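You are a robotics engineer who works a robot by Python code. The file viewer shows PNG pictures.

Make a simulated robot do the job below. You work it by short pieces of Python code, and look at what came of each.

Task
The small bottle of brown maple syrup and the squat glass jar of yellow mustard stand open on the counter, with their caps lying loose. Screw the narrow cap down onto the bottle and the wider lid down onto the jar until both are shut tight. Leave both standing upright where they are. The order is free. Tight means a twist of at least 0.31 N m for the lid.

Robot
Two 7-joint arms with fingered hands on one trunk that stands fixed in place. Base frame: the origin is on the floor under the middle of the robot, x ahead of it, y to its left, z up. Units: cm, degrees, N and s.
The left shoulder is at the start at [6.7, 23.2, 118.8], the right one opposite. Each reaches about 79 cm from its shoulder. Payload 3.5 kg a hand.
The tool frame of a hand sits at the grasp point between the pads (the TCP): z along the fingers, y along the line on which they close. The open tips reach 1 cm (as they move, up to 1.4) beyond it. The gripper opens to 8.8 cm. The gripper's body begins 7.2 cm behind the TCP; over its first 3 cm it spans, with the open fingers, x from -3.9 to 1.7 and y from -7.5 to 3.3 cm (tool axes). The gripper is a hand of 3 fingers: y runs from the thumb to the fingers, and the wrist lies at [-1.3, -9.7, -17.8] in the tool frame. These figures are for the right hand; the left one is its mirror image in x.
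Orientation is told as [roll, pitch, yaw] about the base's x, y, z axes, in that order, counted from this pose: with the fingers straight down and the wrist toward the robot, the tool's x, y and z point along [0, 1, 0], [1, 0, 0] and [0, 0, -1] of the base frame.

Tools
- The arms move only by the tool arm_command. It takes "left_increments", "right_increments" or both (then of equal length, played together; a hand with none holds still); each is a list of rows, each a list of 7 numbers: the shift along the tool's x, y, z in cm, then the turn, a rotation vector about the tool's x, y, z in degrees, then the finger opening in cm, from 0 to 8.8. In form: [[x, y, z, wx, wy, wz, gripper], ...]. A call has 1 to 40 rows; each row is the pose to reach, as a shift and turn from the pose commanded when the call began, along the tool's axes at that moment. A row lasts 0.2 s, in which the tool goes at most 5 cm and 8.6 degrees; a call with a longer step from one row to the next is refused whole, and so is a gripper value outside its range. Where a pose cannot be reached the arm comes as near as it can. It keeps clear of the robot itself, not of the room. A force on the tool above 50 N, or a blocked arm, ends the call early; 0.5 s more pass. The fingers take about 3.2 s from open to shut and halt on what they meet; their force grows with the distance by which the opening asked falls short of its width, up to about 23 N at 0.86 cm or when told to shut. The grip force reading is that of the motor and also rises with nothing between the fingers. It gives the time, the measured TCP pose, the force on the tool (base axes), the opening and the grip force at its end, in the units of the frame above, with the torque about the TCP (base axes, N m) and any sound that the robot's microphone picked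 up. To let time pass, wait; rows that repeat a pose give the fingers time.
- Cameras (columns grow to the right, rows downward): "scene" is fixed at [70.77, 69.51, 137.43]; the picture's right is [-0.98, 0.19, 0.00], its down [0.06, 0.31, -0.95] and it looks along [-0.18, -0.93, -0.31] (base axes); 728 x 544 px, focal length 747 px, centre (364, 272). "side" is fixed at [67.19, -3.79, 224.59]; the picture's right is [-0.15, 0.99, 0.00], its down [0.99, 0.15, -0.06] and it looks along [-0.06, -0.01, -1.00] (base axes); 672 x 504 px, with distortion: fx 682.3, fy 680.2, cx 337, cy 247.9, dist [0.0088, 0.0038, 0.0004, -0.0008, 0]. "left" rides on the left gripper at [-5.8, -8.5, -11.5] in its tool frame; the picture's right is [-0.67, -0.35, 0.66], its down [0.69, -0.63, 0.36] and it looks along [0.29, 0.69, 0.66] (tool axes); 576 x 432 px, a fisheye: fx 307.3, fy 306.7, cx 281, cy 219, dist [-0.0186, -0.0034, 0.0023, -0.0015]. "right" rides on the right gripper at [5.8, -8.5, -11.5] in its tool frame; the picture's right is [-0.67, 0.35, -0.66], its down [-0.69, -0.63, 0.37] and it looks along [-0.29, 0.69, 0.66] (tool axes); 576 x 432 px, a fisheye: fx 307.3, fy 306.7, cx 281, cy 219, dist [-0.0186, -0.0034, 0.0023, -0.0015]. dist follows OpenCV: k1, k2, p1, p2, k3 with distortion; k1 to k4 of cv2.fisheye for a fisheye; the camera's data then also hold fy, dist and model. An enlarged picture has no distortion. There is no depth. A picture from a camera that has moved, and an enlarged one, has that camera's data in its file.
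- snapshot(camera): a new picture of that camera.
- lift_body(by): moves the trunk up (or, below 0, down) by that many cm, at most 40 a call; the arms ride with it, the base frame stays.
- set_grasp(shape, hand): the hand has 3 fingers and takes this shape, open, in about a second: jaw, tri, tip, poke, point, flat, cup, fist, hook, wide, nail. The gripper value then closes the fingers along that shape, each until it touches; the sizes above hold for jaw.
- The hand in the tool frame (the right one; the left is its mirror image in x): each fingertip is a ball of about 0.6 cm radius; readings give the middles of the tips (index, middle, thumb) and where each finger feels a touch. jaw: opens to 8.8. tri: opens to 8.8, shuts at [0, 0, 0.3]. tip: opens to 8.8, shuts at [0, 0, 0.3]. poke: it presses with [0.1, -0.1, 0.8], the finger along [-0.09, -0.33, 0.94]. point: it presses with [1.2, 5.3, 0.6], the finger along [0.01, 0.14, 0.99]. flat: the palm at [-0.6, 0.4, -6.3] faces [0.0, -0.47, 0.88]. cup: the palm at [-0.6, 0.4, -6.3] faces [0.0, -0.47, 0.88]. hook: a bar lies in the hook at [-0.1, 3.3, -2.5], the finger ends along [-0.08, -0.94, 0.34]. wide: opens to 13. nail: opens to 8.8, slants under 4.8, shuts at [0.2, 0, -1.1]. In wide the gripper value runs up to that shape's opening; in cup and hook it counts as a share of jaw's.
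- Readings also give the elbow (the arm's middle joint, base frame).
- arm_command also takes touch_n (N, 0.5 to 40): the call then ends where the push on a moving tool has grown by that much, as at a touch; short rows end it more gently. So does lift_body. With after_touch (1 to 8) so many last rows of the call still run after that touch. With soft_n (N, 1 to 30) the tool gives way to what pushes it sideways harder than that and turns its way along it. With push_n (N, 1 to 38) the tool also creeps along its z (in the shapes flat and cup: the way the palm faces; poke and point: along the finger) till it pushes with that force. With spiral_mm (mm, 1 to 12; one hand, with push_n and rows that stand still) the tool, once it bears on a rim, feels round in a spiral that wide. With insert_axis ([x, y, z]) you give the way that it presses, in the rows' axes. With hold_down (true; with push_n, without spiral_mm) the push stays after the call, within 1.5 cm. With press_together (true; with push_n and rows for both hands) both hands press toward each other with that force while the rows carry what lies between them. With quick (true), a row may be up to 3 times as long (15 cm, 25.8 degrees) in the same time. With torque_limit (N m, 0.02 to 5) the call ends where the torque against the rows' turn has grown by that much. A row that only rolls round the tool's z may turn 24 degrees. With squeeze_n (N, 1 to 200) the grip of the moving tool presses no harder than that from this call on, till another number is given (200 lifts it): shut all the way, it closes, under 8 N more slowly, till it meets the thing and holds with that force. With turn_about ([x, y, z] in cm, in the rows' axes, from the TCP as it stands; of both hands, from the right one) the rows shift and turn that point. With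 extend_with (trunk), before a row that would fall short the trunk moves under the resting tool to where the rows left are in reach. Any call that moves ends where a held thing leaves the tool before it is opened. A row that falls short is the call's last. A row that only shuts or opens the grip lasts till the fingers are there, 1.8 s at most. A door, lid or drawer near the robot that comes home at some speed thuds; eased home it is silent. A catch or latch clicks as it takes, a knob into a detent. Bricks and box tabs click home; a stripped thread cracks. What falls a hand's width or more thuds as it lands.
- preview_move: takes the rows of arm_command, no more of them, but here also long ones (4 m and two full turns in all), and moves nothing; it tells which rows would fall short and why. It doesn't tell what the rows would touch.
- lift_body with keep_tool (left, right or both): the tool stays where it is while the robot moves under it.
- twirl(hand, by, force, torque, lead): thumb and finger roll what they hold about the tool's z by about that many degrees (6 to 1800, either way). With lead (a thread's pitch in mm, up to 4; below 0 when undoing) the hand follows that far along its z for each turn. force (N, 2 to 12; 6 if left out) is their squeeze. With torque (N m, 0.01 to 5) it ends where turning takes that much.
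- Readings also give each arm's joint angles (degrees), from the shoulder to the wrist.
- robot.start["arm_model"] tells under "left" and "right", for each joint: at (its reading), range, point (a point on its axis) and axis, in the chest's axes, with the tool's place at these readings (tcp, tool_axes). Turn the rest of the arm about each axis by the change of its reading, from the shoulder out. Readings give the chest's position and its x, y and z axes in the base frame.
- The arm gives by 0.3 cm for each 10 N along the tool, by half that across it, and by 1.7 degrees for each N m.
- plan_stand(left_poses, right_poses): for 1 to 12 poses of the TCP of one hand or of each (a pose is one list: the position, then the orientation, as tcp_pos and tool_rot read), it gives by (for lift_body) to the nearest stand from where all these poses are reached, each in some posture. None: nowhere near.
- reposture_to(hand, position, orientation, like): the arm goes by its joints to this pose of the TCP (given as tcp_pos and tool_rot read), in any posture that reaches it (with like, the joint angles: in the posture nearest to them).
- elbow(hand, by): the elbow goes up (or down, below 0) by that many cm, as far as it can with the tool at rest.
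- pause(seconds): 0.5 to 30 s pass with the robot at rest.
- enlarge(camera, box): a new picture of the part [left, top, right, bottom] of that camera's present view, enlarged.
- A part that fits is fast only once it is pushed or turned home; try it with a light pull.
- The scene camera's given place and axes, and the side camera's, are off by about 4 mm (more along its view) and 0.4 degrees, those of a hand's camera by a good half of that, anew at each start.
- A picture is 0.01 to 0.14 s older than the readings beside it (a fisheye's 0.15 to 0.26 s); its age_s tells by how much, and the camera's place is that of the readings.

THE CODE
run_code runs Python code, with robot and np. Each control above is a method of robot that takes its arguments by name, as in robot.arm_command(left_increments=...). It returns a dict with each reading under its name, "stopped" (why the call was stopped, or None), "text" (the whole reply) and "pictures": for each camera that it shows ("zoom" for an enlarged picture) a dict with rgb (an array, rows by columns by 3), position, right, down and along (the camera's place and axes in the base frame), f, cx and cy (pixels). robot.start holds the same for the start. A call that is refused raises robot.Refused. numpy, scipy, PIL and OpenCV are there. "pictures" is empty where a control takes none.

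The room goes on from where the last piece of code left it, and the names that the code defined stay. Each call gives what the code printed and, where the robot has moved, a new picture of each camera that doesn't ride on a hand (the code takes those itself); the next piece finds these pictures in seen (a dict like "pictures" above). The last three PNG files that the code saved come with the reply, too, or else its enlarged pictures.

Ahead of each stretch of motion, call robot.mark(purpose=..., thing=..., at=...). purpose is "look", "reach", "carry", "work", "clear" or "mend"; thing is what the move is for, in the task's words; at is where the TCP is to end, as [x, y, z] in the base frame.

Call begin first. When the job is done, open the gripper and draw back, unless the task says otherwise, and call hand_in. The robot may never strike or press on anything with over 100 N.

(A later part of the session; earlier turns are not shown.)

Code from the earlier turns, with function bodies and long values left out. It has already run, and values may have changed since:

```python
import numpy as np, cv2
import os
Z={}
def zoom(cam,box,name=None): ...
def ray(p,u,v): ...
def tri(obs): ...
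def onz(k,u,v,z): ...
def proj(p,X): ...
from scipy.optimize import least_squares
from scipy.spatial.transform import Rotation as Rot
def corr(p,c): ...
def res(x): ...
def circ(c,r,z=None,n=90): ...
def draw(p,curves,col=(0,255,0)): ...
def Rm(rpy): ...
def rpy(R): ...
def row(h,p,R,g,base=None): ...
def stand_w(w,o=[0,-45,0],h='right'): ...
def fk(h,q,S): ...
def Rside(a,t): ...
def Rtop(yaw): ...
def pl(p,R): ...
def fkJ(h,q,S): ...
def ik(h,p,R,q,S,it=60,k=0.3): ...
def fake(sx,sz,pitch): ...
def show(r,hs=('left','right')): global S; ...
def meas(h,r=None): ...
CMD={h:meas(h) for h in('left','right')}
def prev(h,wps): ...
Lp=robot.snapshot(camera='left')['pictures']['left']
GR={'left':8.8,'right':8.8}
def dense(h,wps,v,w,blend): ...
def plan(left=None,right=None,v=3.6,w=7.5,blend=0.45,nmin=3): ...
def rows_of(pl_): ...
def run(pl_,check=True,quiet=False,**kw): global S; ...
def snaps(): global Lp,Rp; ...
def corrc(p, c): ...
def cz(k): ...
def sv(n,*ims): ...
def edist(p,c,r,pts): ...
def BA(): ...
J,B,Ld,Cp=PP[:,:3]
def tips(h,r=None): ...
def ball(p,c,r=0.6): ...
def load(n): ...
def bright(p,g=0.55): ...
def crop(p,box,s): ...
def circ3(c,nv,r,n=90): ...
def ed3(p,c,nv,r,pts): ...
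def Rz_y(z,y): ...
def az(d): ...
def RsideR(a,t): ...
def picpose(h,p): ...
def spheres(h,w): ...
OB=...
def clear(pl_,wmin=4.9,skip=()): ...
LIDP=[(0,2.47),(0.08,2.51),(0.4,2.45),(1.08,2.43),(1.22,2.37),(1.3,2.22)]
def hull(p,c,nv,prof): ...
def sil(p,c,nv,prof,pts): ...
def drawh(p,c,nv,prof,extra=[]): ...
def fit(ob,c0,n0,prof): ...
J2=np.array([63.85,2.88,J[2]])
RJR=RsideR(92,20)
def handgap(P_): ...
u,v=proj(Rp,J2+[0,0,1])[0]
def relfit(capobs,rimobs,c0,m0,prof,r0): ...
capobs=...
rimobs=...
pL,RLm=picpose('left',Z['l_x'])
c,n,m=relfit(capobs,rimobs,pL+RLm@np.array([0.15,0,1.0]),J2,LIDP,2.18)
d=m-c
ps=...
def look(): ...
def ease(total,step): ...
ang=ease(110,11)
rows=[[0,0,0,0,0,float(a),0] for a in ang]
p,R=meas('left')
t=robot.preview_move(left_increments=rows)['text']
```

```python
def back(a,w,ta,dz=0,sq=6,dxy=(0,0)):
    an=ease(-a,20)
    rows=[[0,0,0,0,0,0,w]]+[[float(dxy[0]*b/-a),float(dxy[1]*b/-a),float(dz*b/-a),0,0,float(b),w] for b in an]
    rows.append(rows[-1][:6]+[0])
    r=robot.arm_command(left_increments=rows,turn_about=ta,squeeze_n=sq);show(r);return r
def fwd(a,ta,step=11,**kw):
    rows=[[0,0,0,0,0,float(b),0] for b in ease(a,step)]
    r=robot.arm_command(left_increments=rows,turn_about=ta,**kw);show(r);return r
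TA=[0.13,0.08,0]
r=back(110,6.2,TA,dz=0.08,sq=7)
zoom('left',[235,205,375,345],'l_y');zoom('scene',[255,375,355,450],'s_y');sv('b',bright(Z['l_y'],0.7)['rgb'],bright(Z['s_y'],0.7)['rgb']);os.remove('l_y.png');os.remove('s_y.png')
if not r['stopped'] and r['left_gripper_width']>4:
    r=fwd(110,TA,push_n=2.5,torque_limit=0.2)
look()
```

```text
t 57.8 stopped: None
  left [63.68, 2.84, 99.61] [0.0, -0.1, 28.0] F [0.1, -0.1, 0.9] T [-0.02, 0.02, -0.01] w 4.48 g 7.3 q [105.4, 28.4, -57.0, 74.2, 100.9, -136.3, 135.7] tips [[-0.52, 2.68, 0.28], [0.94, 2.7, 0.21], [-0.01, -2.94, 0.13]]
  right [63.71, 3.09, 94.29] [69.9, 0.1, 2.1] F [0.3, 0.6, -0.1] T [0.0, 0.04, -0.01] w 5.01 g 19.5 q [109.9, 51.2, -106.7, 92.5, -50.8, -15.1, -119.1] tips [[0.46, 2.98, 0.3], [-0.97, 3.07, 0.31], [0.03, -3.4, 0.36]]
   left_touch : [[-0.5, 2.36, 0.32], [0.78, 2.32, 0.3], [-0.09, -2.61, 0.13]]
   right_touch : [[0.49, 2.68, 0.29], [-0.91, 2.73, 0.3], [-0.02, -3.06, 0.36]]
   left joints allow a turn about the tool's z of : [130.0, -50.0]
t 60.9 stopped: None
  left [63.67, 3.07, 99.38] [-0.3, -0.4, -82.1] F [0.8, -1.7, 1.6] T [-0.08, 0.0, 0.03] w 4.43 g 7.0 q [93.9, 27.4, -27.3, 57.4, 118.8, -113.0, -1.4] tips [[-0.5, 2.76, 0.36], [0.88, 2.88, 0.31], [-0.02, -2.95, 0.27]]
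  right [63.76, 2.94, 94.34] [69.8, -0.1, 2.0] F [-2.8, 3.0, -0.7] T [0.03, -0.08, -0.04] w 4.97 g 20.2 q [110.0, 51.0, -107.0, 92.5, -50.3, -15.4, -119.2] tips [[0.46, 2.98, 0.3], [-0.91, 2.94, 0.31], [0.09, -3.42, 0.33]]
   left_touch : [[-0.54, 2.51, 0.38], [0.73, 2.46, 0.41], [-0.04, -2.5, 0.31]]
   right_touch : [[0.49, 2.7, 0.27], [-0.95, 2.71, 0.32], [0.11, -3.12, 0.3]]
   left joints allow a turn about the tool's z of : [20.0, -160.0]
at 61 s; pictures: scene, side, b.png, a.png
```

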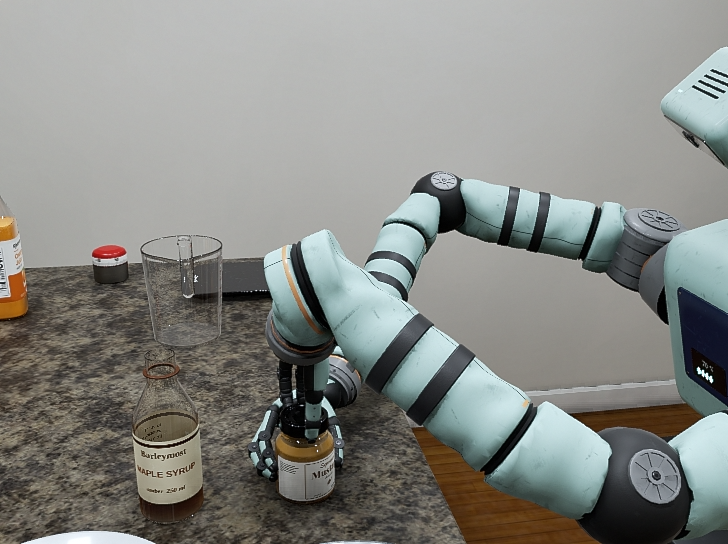

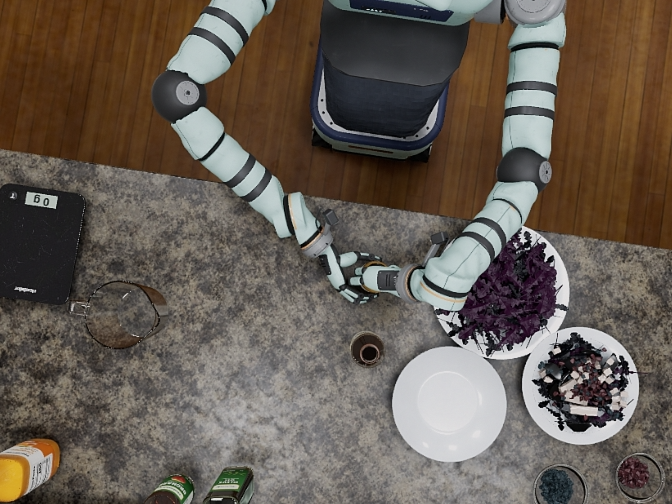

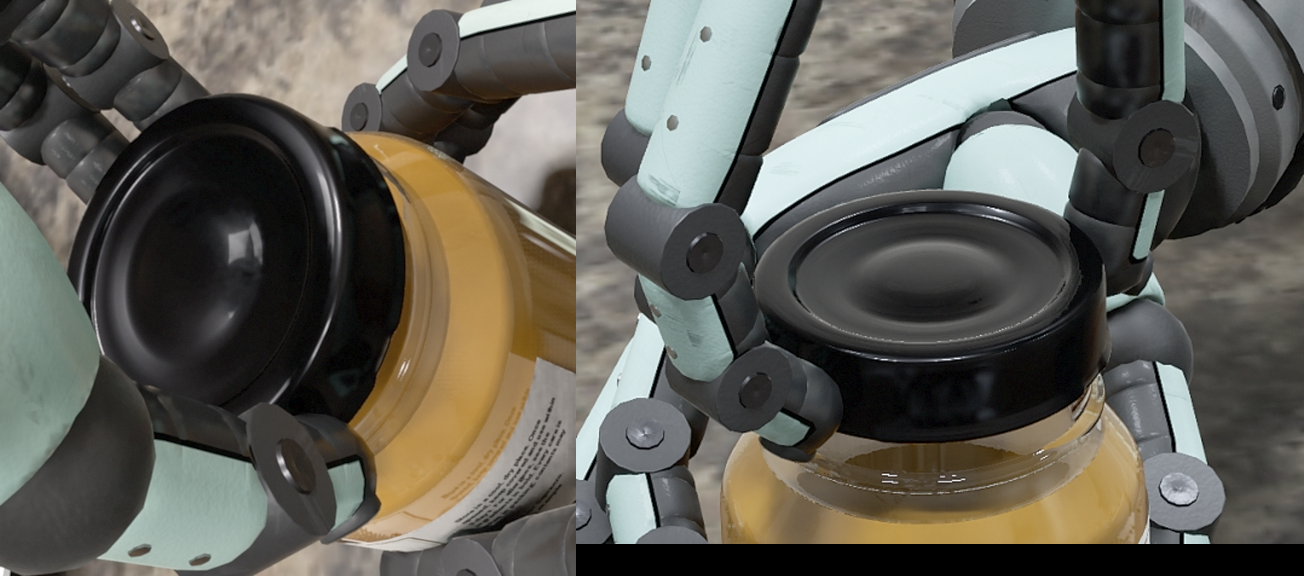

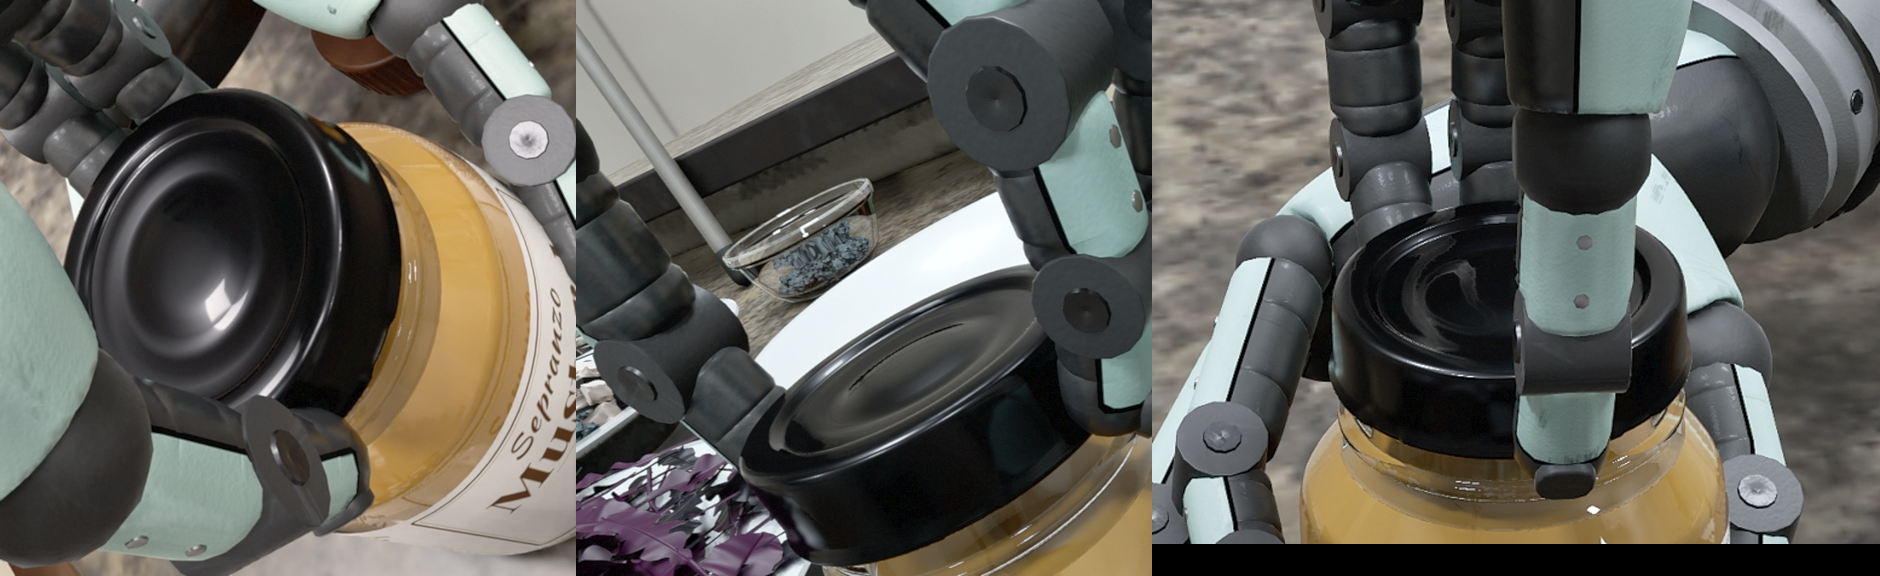

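```python
TA=[0.13,0.0,0]
r=back(110,6.2,TA,dz=-0.15,sq=12,dxy=(0.03,0.06))
zoom('left',[235,205,375,345],'l_y');zoom('scene',[255,375,355,450],'s_y');sv('b',bright(Z['l_y'],0.7)['rgb'],bright(Z['s_y'],0.7)['rgb']);os.remove('l_y.png');os.remove('s_y.png')
if not r['stopped'] and r['left_gripper_width']>4:
    r=fwd(110,TA,step=8,push_n=2.5,torque_limit=0.2)
look()
```

```text
t 66.2 stopped: None
  left [63.81, 2.9, 99.53] [-0.1, 0.1, 27.9] F [0.8, 0.0, 0.2] T [0.01, -0.01, 0.05] w 4.26 g 11.7 q [106.6, 29.1, -59.3, 73.8, 101.2, -133.5, 134.7] tips [[-0.41, 2.49, 0.31], [0.97, 2.47, 0.28], [-0.03, -3.03, 0.28]]
  right [63.79, 3.06, 94.33] [69.8, 0.0, 2.1] F [-1.2, -0.2, -0.4] T [-0.01, -0.03, 0.0] w 4.96 g 20.5 q [109.8, 51.2, -106.8, 92.5, -50.7, -15.2, -119.1] tips [[0.46, 2.98, 0.3], [-0.91, 2.94, 0.31], [-0.01, -3.42, 0.29]]
   left_touch : [[-0.4, 2.25, 0.27], [0.89, 2.05, 0.36], [0.03, -2.67, 0.2]]
   right_touch : [[0.45, 2.69, 0.3], [-0.95, 2.73, 0.35], [0.06, -3.15, 0.32]]
   left joints allow a turn about the tool's z of : [130.0, -50.0]
t 68.5 stopped: stopped in row 9 (left hand): the torque grew by the amount asked; the commanded pose is now the measured one
  left [63.87, 2.74, 99.57] [-0.1, -0.2, -14.8] F [2.6, -1.6, 2.1] T [-0.01, 0.03, 0.19] w 4.22 g 12.2 q [95.0, 34.8, -44.7, 83.5, 89.1, -108.9, 79.1] tips [[-0.52, 2.54, 0.26], [1.05, 2.54, 0.29], [-0.2, -3.08, 0.28]]
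  right [63.86, 3.01, 94.27] [69.9, -0.1, 1.5] F [-1.6, 0.9, 0.3] T [-0.03, -0.05, -0.22] w 4.94 g 19.9 q [110.6, 50.9, -108.0, 92.7, -48.8, -16.4, -119.5] tips [[0.49, 2.84, 0.33], [-0.91, 2.94, 0.31], [0.1, -3.54, 0.27]]
   left_touch : [[-0.38, 2.16, 0.33], [0.89, 2.16, 0.28], [-0.15, -2.71, 0.2]]
   right_touch : [[0.51, 2.62, 0.32], [-0.88, 2.62, 0.31], [0.09, -3.16, 0.15]]
   left joints allow a turn about the tool's z of : [90.0, -90.0]
   stopped in row 9 (left hand) : the torque grew by the amount asked; the commanded pose is now the measured one
at 68 s; pictures: scene, side, b.png, a.png
```

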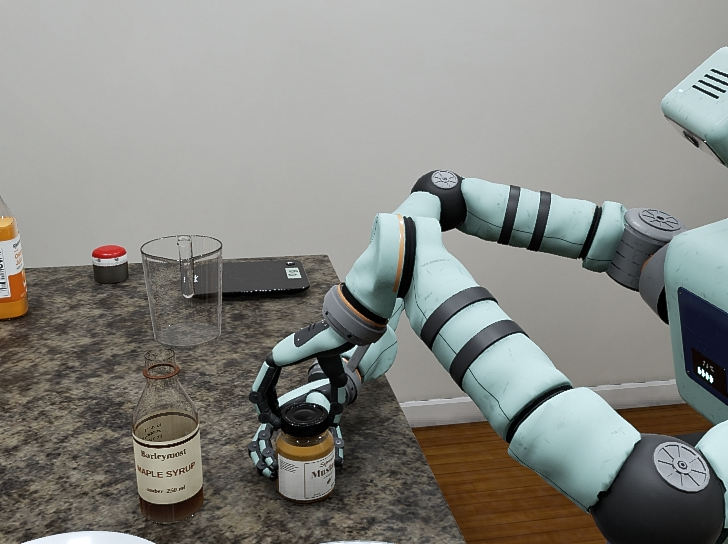

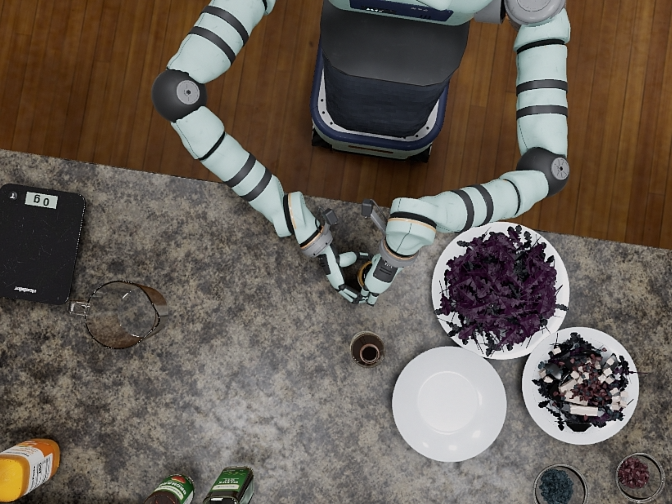

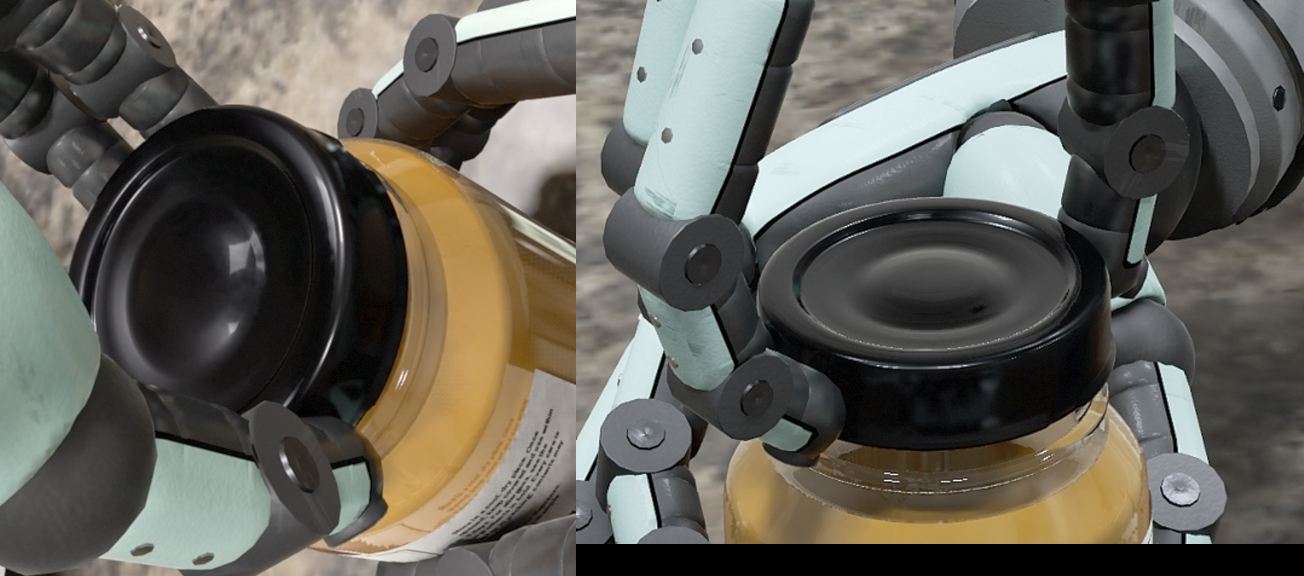

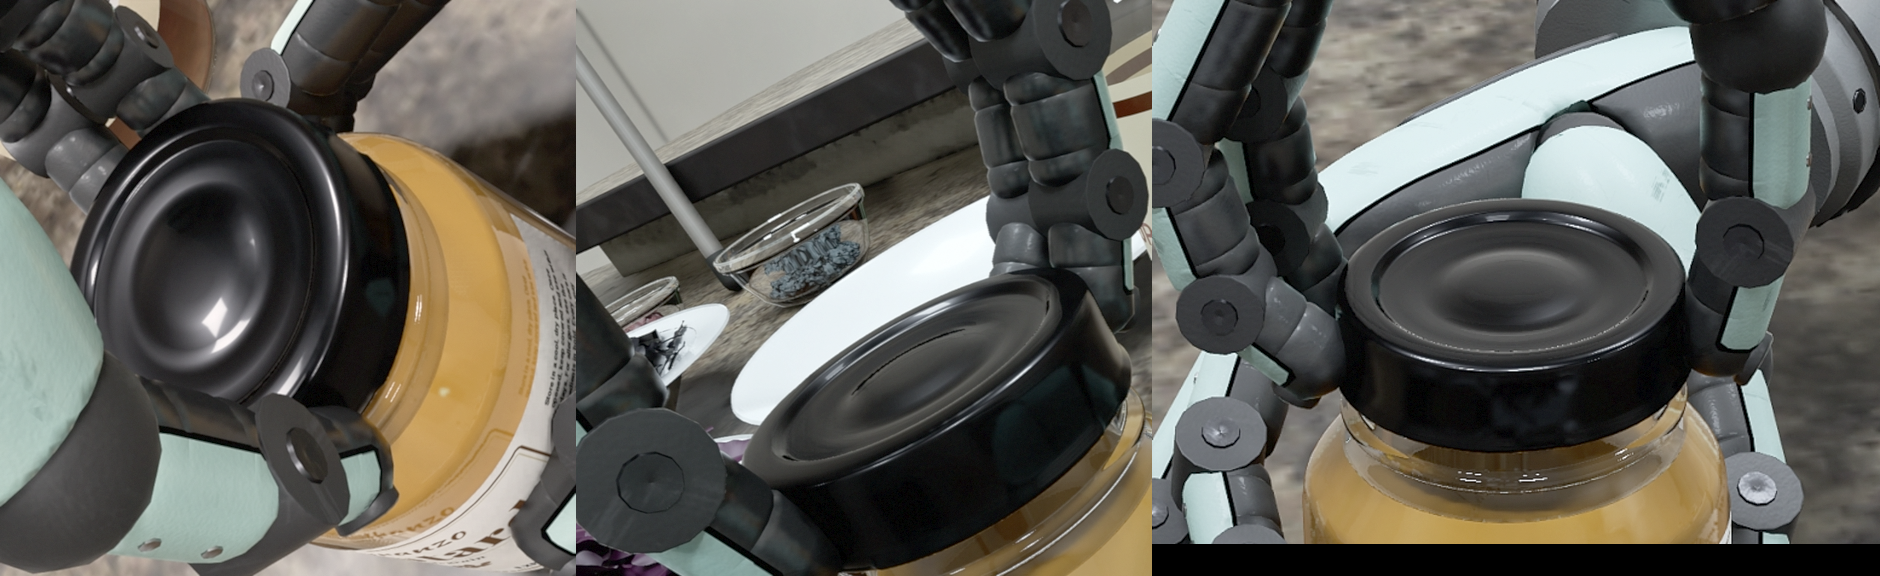

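```python
zoom('scene',[260,395,360,510],'s_j0')
rows=[[0,0,0,0,0,float(a),0] for a in np.r_[0.5,np.arange(2,31,2)]]
r=robot.arm_command(left_increments=rows,turn_about=[0.13,-0.1,0],squeeze_n=20,torque_limit=0.25);show(r)
look();zoom('scene',[260,395,360,510],'s_j1');sv('b',Z['s_j0']['rgb'],Z['s_j1']['rgb']);os.remove('s_j0.png');os.remove('s_j1.png')
```

```text
t 73.3 stopped: stopped in row 11 (left hand): the torque grew by the amount asked; the commanded pose is now the measured one
  left [63.85, 2.83, 99.54] [0.1, -0.3, -31.9] F [3.3, -0.6, 0.5] T [-0.06, -0.08, 0.4] w 3.9 g 19.8 q [92.3, 35.0, -39.7, 81.3, 92.3, -102.3, 56.0] tips [[-0.5, 2.63, 0.4], [1.05, 2.38, 0.34], [-0.11, -2.91, 0.2]]
  right [63.95, 2.72, 94.33] [69.9, -0.2, 0.3] F [-2.9, 1.3, 0.1] T [-0.01, -0.08, -0.37] w 4.95 g 19.9 q [112.2, 50.7, -110.3, 93.4, -45.1, -18.6, -120.4] tips [[0.49, 2.84, 0.33], [-0.96, 2.98, 0.32], [0.0, -3.52, 0.33]]
   left_touch : [[-0.43, 2.26, 0.33], [0.78, 2.12, 0.27], [-0.14, -2.61, 0.17]]
   right_touch : [[0.5, 2.51, 0.28], [-0.98, 2.57, 0.29], [-0.02, -3.23, 0.24]]
   left joints allow a turn about the tool's z of : [70.0, -110.0]
   stopped in row 11 (left hand) : the torque grew by the amount asked; the commanded pose is now the measured one
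at 73 s; pictures: scene, side, a.png, b.png
```

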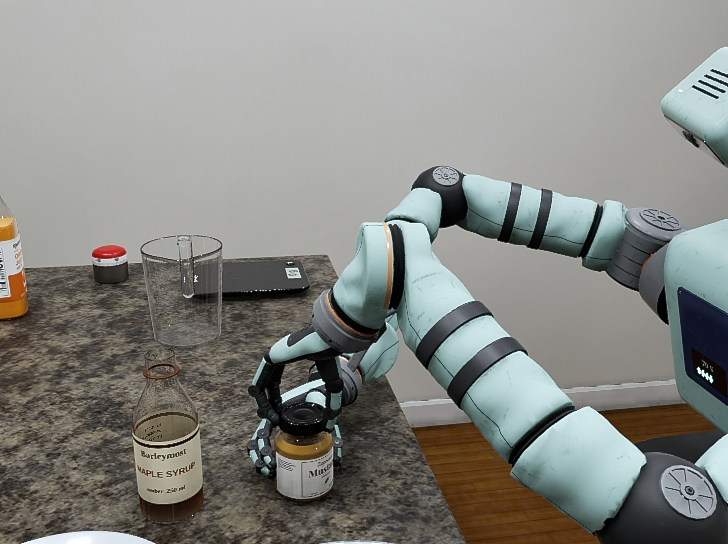

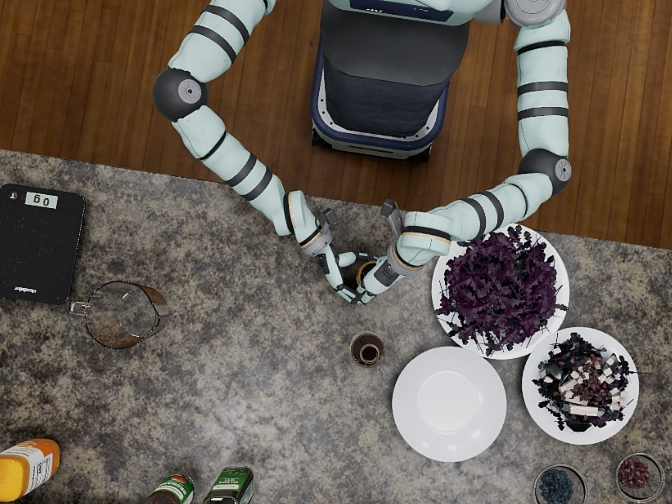

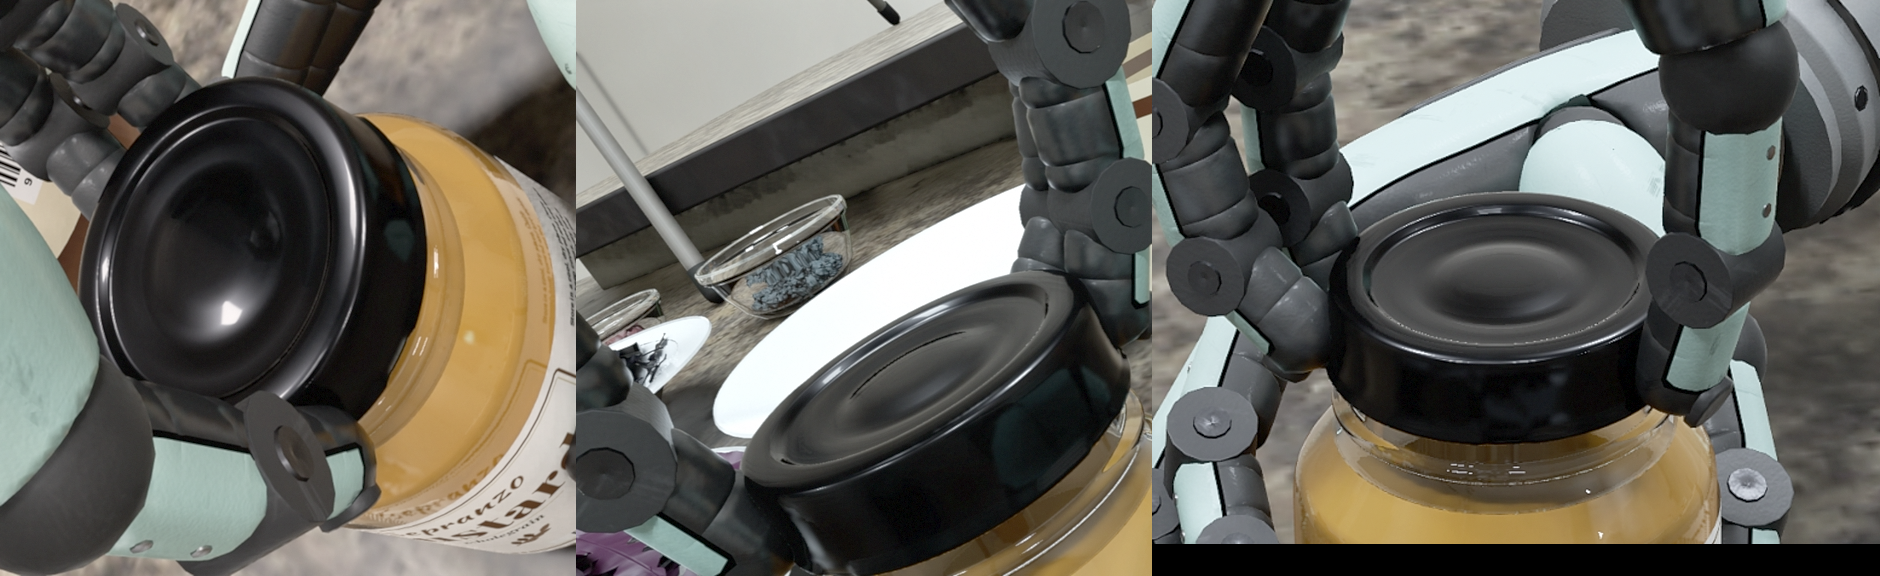

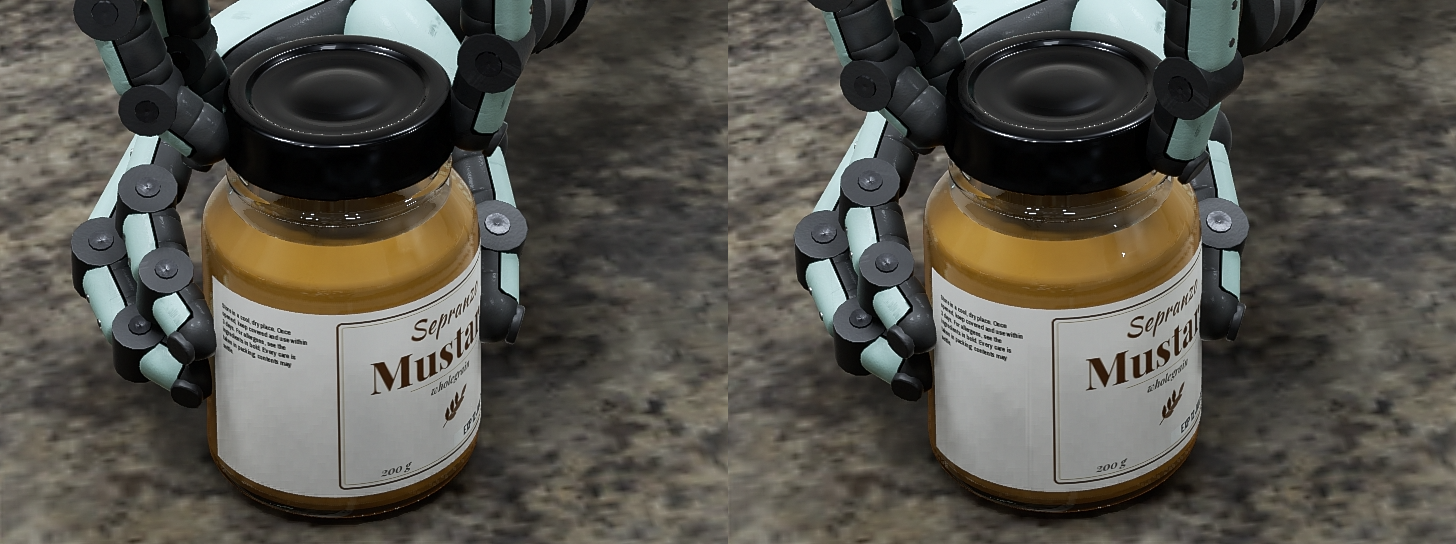

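```python
rows=[[0,0,0,0,0,float(a),0] for a in (1.5,3,4.5,6,7,8,8,8)]
r=robot.arm_command(left_increments=rows,turn_about=[0.13,-0.1,0],torque_limit=0.15);show(r)
look();zoom('scene',[260,395,360,510],'s_j1')
```

```text
t 76.1 stopped: None
  left [63.82, 2.85, 99.54] [0.0, -0.6, -39.7] F [5.0, -3.6, 2.0] T [-0.06, -0.08, 0.44] w 3.89 g 20.2 q [91.3, 34.6, -37.4, 79.4, 95.2, -100.5, 45.7] tips [[-0.47, 2.67, 0.31], [1.05, 2.38, 0.34], [0.0, -2.92, 0.26]]
  right [63.92, 2.76, 94.33] [69.7, 0.0, 0.2] F [-5.0, 2.0, 0.6] T [-0.08, -0.03, -0.45] w 4.91 g 20.1 q [112.4, 50.6, -110.6, 93.4, -44.7, -18.7, -120.5] tips [[0.6, 2.75, 0.36], [-1.05, 2.94, 0.27], [0.0, -3.52, 0.33]]
   left_mean force : [4.52, -2.81, 1.74]
   left_touch : [[-0.48, 2.37, 0.31], [0.8, 1.96, 0.3], [-0.02, -2.56, 0.15]]
   right_mean force : [-4.53, 2.66, 1.16]
   right_touch : [[0.47, 2.57, 0.03], [-0.95, 2.69, 0.34], [0.02, -3.18, -0.01]]
   left joints allow a turn about the tool's z of : [60.0, -120.0]
at 76 s; pictures: scene, side, a.png, s_j1.png
```

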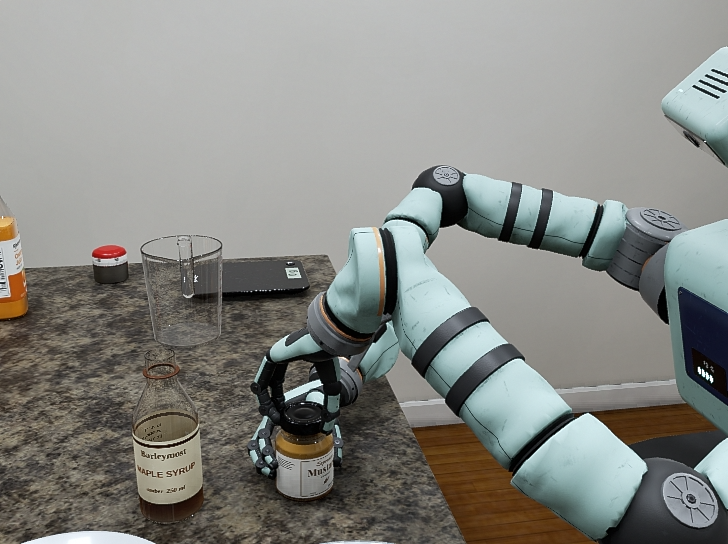

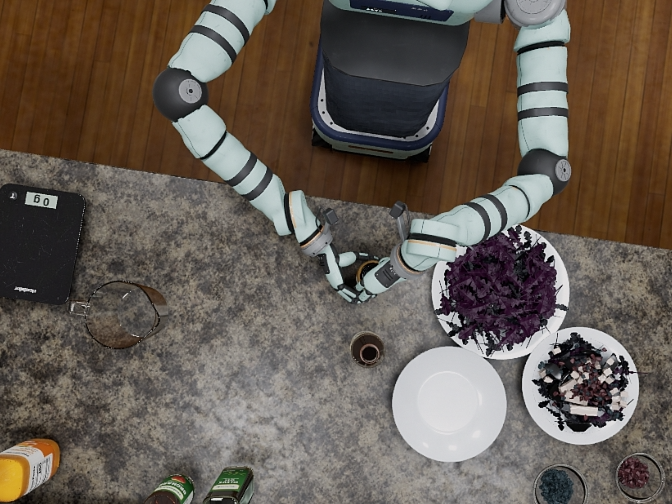

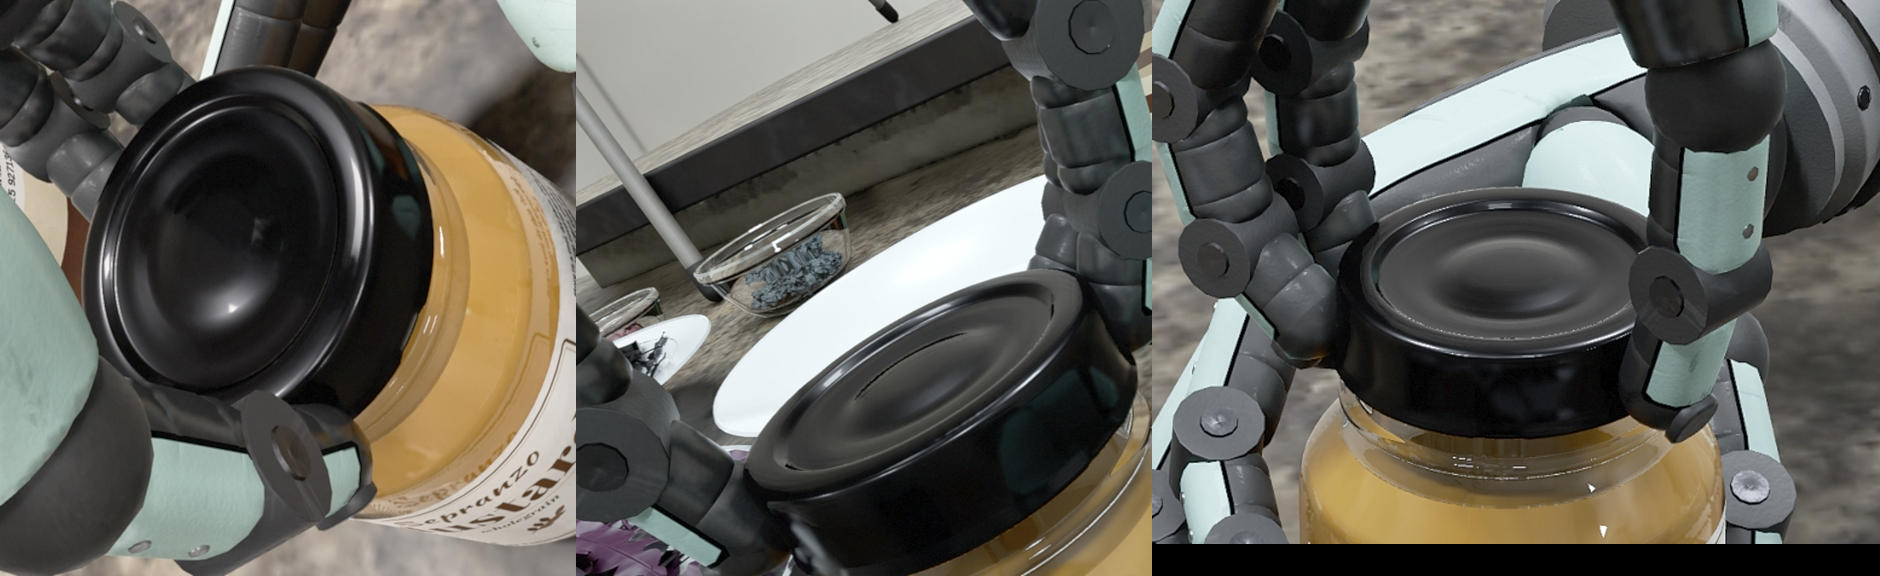

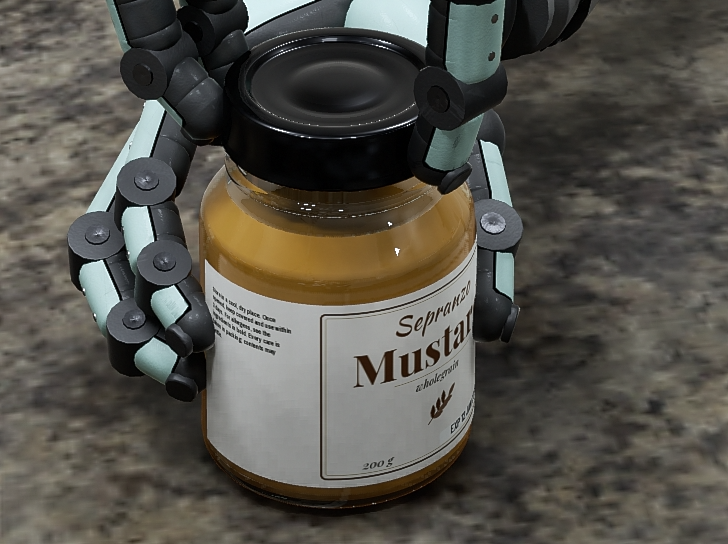

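```python
CMD['left']=meas('left');CMD['right']=(np.array([63.75,3.08,94.3]),RJR);GR['left']=GR['right']=0
robot.mark(purpose='clear',thing='wider lid',at=[63.8,2.8,102.5])
p,R=CMD['left'];pr=CMD['right'][0]
r=run({'left':[(p,R,6.3)]})
r=run({'right':[(pr,RJR,7.8)]})
zoom('scene',[260,395,360,510],'s_j1')
RB=RsideR(80,20);gb=np.array([B[0],B[1],98.0])+RB[:,2]*0.2-RB[:,1]*0.0
NS=np.array([60,-6.0])
CMD['left']=meas('left');CMD['right']=meas('right');p,R=CMD['left'];pr=CMD['right'][0]
RC=Rtop(-20);gc=np.array([Cp[0],Cp[1],92.1])-RC[:,0]*0.12
wl=[(p+[0,0,3.3],Rtop(-35),6.3),([62.6,-4,102.6],RC,5.5),(gc+[0,0,3.2],RC,5.2)]
wr=[(pr-RJR[:,2]*7+[0,0,0.5],RJR,8.4),([69,-14,100.5],RsideR(87,20),8.8),([73,-15,101.5],RB,8.8)]
P_=plan(left=wl,right=wr,v=2.2);
k=3;P_['left']=[CMD['left']+(6.3,)]*0+plan(left=wl,nmin=len(P_['right'])+k)['left'];P_['right']+=[P_['right'][-1]]*k
OB['jar']=(63.9,2.8,3.0,97.5);OB['lid']=(63.9,2.8,2.5,99.8)
clear(P_,wmin=0);handgap(P_);print(robot.preview_move(**rows_of(P_))['text'])
off=np.r_[NS-B[:2],0]
prev('right',[a[:2] for a in wr]+[(gb-RB[:,2]*6,RB),(gb,RB),(gb+[-4,-9,1],RB),(gb+off,RB),(gb+[-4,-9,1],RB),(gb,RB)])
```

```text
t 78.3 stopped: None
  left [63.96, 2.75, 99.32] [-0.1, -0.6, -38.9] F [0.1, 0.1, 0.4] T [0.0, 0.0, 0.03] w 6.39 g 0.1 q [91.3, 34.5, -37.6, 79.3, 94.7, -100.3, 46.4] tips [[-0.47, 3.65, 0.44], [0.99, 3.64, 0.33], [-0.05, -3.96, 0.16]]
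  right [63.81, 2.75, 94.46] [69.8, 0.1, 0.9] F [-1.4, 0.4, 0.8] T [-0.03, 0.1, -0.03] w 4.9 g 19.7 q [111.5, 51.0, -109.1, 93.1, -47.1, -17.2, -119.9] tips [[0.55, 2.98, 0.3], [-0.93, 2.91, 0.43], [-0.09, -3.46, 0.26]]
   left_mean force : [0.6, -0.37, 0.77]
   right_mean force : [-1.39, 0.73, 0.91]
   right_touch : [[0.46, 2.66, 0.22], [-0.89, 2.73, 0.42], [-0.12, -3.13, 0.21]]
   left joints allow a turn about the tool's z of : [60.0, -120.0]
t 79.5 stopped: None
  left [63.92, 2.76, 99.35] [-0.1, -0.5, -38.9] F [-0.6, 0.5, 1.1] T [0.0, -0.01, -0.01] w 6.29 g 0.1 q [91.3, 34.6, -37.6, 79.5, 94.8, -100.4, 46.6] tips [[-0.47, 3.65, 0.44], [0.94, 3.7, 0.36], [-0.01, -3.82, 0.19]]
  right [63.82, 2.75, 94.44] [69.8, 0.0, 1.0] F [0.6, 1.2, 0.8] T [0.02, -0.01, 0.02] w 7.98 g 0.1 q [111.3, 51.0, -109.0, 93.1, -47.3, -17.3, -119.9] tips [[0.52, 4.45, 0.32], [-1.02, 4.39, 0.37], [0.02, -4.6, 0.33]]
   left_mean force : [0.29, -0.14, -0.17]
   right_mean force : [0.06, 0.42, 0.29]
   right joints allow a turn about the tool's z of : [120.0, -100.0]
left 17 {'jar': (1.1, 0, 0), 'bot': (5.4, 0, 11), 'cap': (2.2, 16, 4), 'lid': (0.4, 1, 0), 'counter': (3.3, 16, 0)}
right 17 {'jar': (0.7, 0, 4), 'bot': (4.7, 0, 10), 'neck': (5.9, 0, 10), 'cap': (1.9, 0, 14), 'lid': (1.2, 0, 4), 'counter': (1.9, 0, 9)}
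hand gap [1.3 1.9 2.7 3.5 4.1 4.9 5.8 6.  5.8 6.  5.7 5.6 5.8 6.  6.1 6.3 6.3]
every row is in reach
left fingertips at the last pose, as now bent (base frame): [[65.0, -6.8, 94.9], [65.5, -5.5, 95.0], [58.2, -3.5, 95.2]]
right fingertips at the last pose, as now bent (base frame): [[77.6, -15.2, 101.7], [77.4, -15.7, 100.3], [68.6, -13.9, 101.3]]
every row is in reach
right fingertips at the last pose, as now bent (base frame): [[81.8, 3.4, 98.2], [81.6, 2.9, 96.8], [72.8, 4.7, 97.7]]
at 80 s; pictures: scene, side, s_j1.png
```

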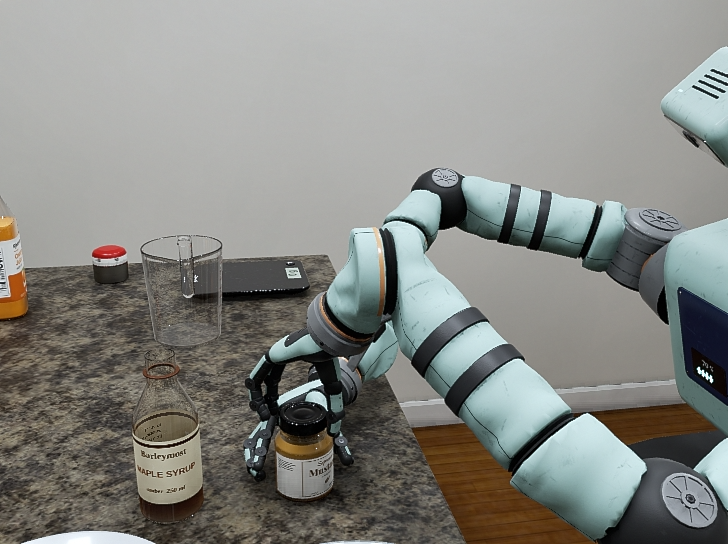

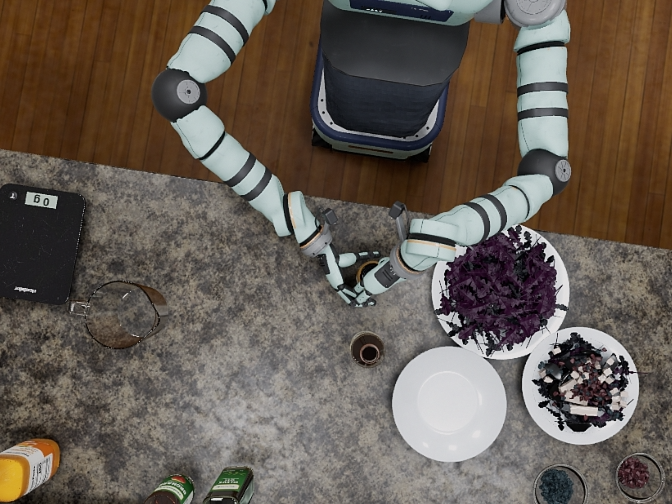

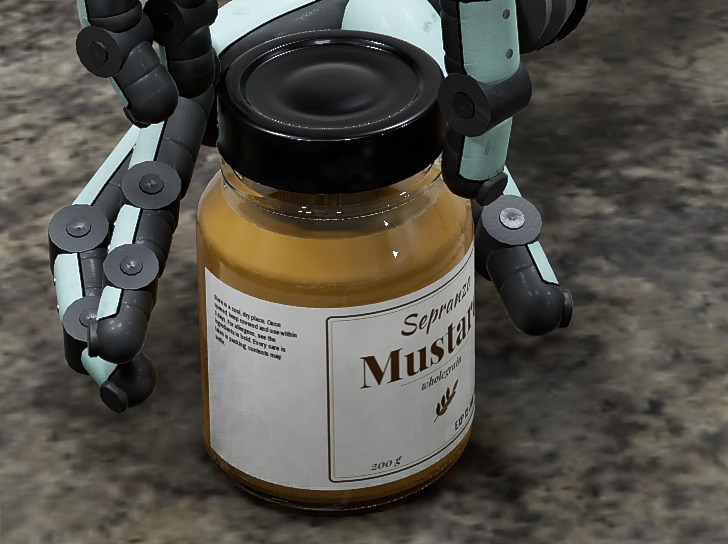

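```python
robot.mark(purpose='reach',thing='narrow cap',at=[float(v) for v in gc])
r=run(P_);print(CMD['left'][0],CMD['right'][0],r['left_elbow'],r['right_elbow'])
snaps()
CAPP=[(0,1.71),(1.3,1.71),(1.44,1.66),(1.52,1.55)]
c0=np.array([Cp[0],Cp[1],90.95])
u,v=proj(Lp,Cp)[0];zoom('left',[u-70,v-70,u+50,v+50],'l_x')
sv('a',drawh(bright(cz('l_x'),0.8),c0,[0,0,1],CAPP,[circ3(t,t-Z['l_x']['position'],0.62,30) for t in tips('left')]))
```

```text
t 83.2 stopped: None
  left [61.61, -5.02, 95.39] [0.7, 0.2, -21.6] F [0.3, -0.3, 1.0] T [-0.02, -0.03, 0.0] w 5.3 g 0.0 q [95.4, 26.0, -50.3, 81.0, 83.6, -102.5, 77.3] tips [[-0.48, 3.21, 0.42], [0.92, 3.17, 0.24], [-0.01, -3.3, 0.33]]
  right [73.02, -14.86, 101.53] [70.3, 0.1, -10.0] F [0.0, 0.3, -0.1] T [0.02, -0.02, 0.01] w 8.57 g 0.0 q [85.5, 63.4, -62.5, 76.9, -69.2, 22.6, -137.1] tips [[0.49, 4.9, 0.11], [-0.82, 4.91, 0.39], [-0.04, -5.01, 0.08]]
   left joints allow a turn about the tool's z of : [90.0, -80.0]
   right joints allow a turn about the tool's z of : [80.0, -10.0]
[62.03578397 -5.07211384 95.3       ] [ 73.  -15.  101.5] [40.89, 24.15, 104.31] [33.95, -42.81, 105.84]
at 83 s; pictures: scene, side, hands.png, l_x.png, a.png
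```

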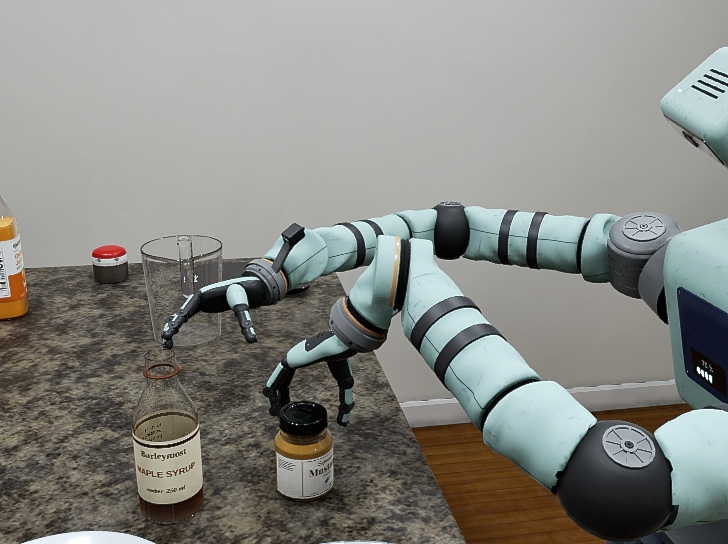

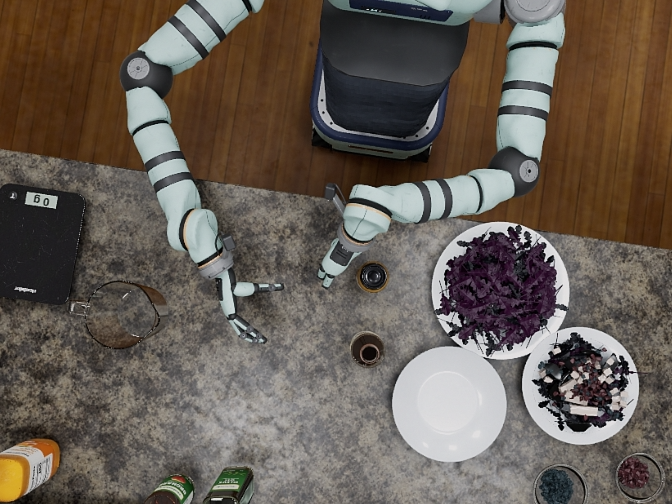

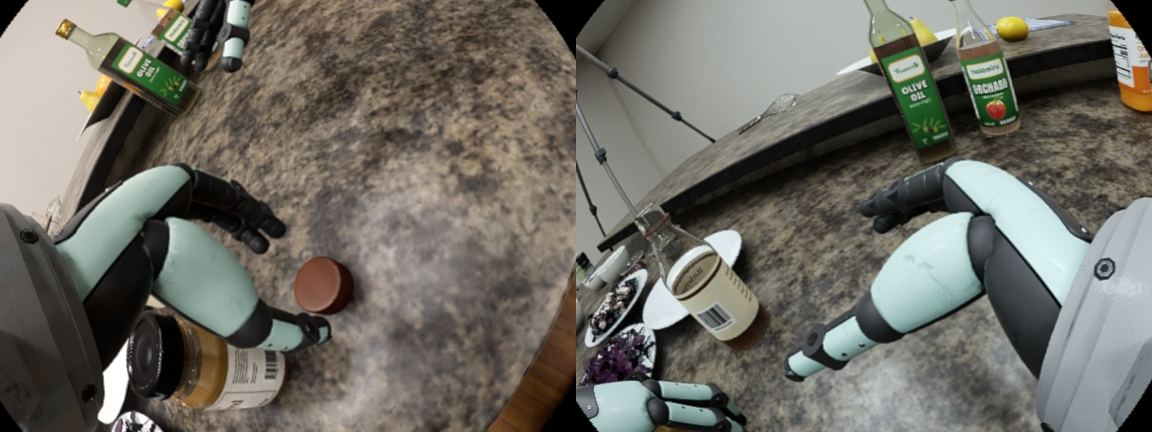

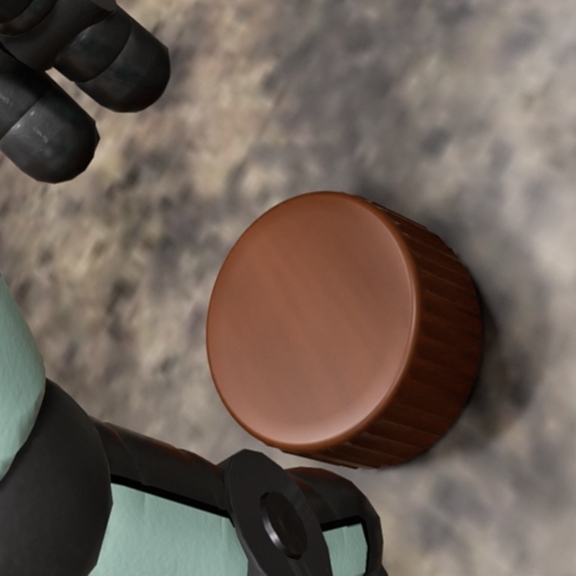

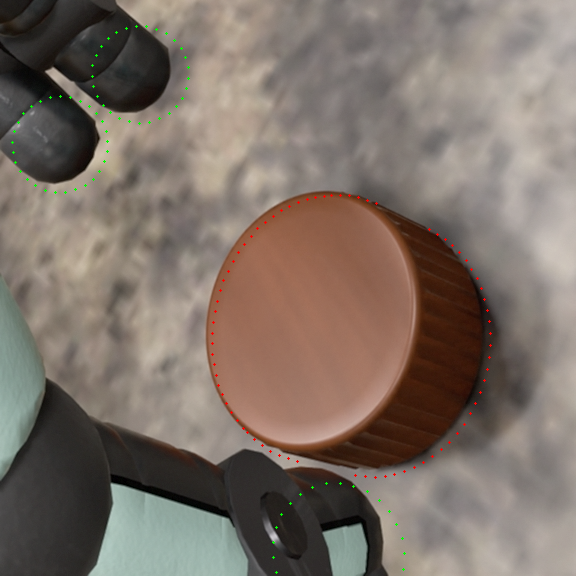

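```python
CMD['left']=meas('left');RC=Rtop(-21.6);gc=np.array([Cp[0],Cp[1],92.12])-RC[:,0]*0.12
r=run(plan(left=[(gc+[0,0,1.6],RC,5.0),(gc,RC,5.0)],v=0.7),touch_n=3);print(gc)
zoom('left',[235,205,355,325],'l_x')
sv('a',drawh(bright(cz('l_x'),0.8),c0,[0,0,1],CAPP,[circ3(t,t-Z['l_x']['position'],0.62,30) for t in tips('left')]));os.remove('l_x.png')
p,R=meas('left');print(R.T@(c0-p));p,R=picpose('left',Z['l_x']);print(R.T@(c0-p))
```

```text
t 85.7 stopped: None
  left [62.25, -5.07, 92.04] [-0.3, 0.2, -21.6] F [-0.5, -0.9, 0.0] T [0.04, 0.01, 0.01] w 5.0 g 0.0 q [91.9, 25.3, -51.2, 80.5, 79.2, -98.1, 75.4] tips [[-0.54, 3.12, 0.42], [0.92, 3.17, 0.24], [-0.02, -3.03, 0.38]]
  right [73.02, -14.87, 101.53] [70.3, 0.1, -10.0] F [-1.0, 0.1, -0.5] T [-0.02, 0.02, 0.02] w 8.57 g 0.1 q [85.5, 63.4, -62.5, 76.9, -69.2, 22.6, -137.1] tips [[0.49, 4.9, 0.11], [-0.82, 4.91, 0.39], [-0.04, -5.01, 0.08]]
   left joints allow a turn about the tool's z of : [80.0, -80.0]
[62.03265144 -5.0709239  92.12      ]
[ 0.04483995 -0.19793943  1.09047775]
[ 0.2929265  -0.08000946  0.99895408]
at 86 s; pictures: scene, side, a.png
```

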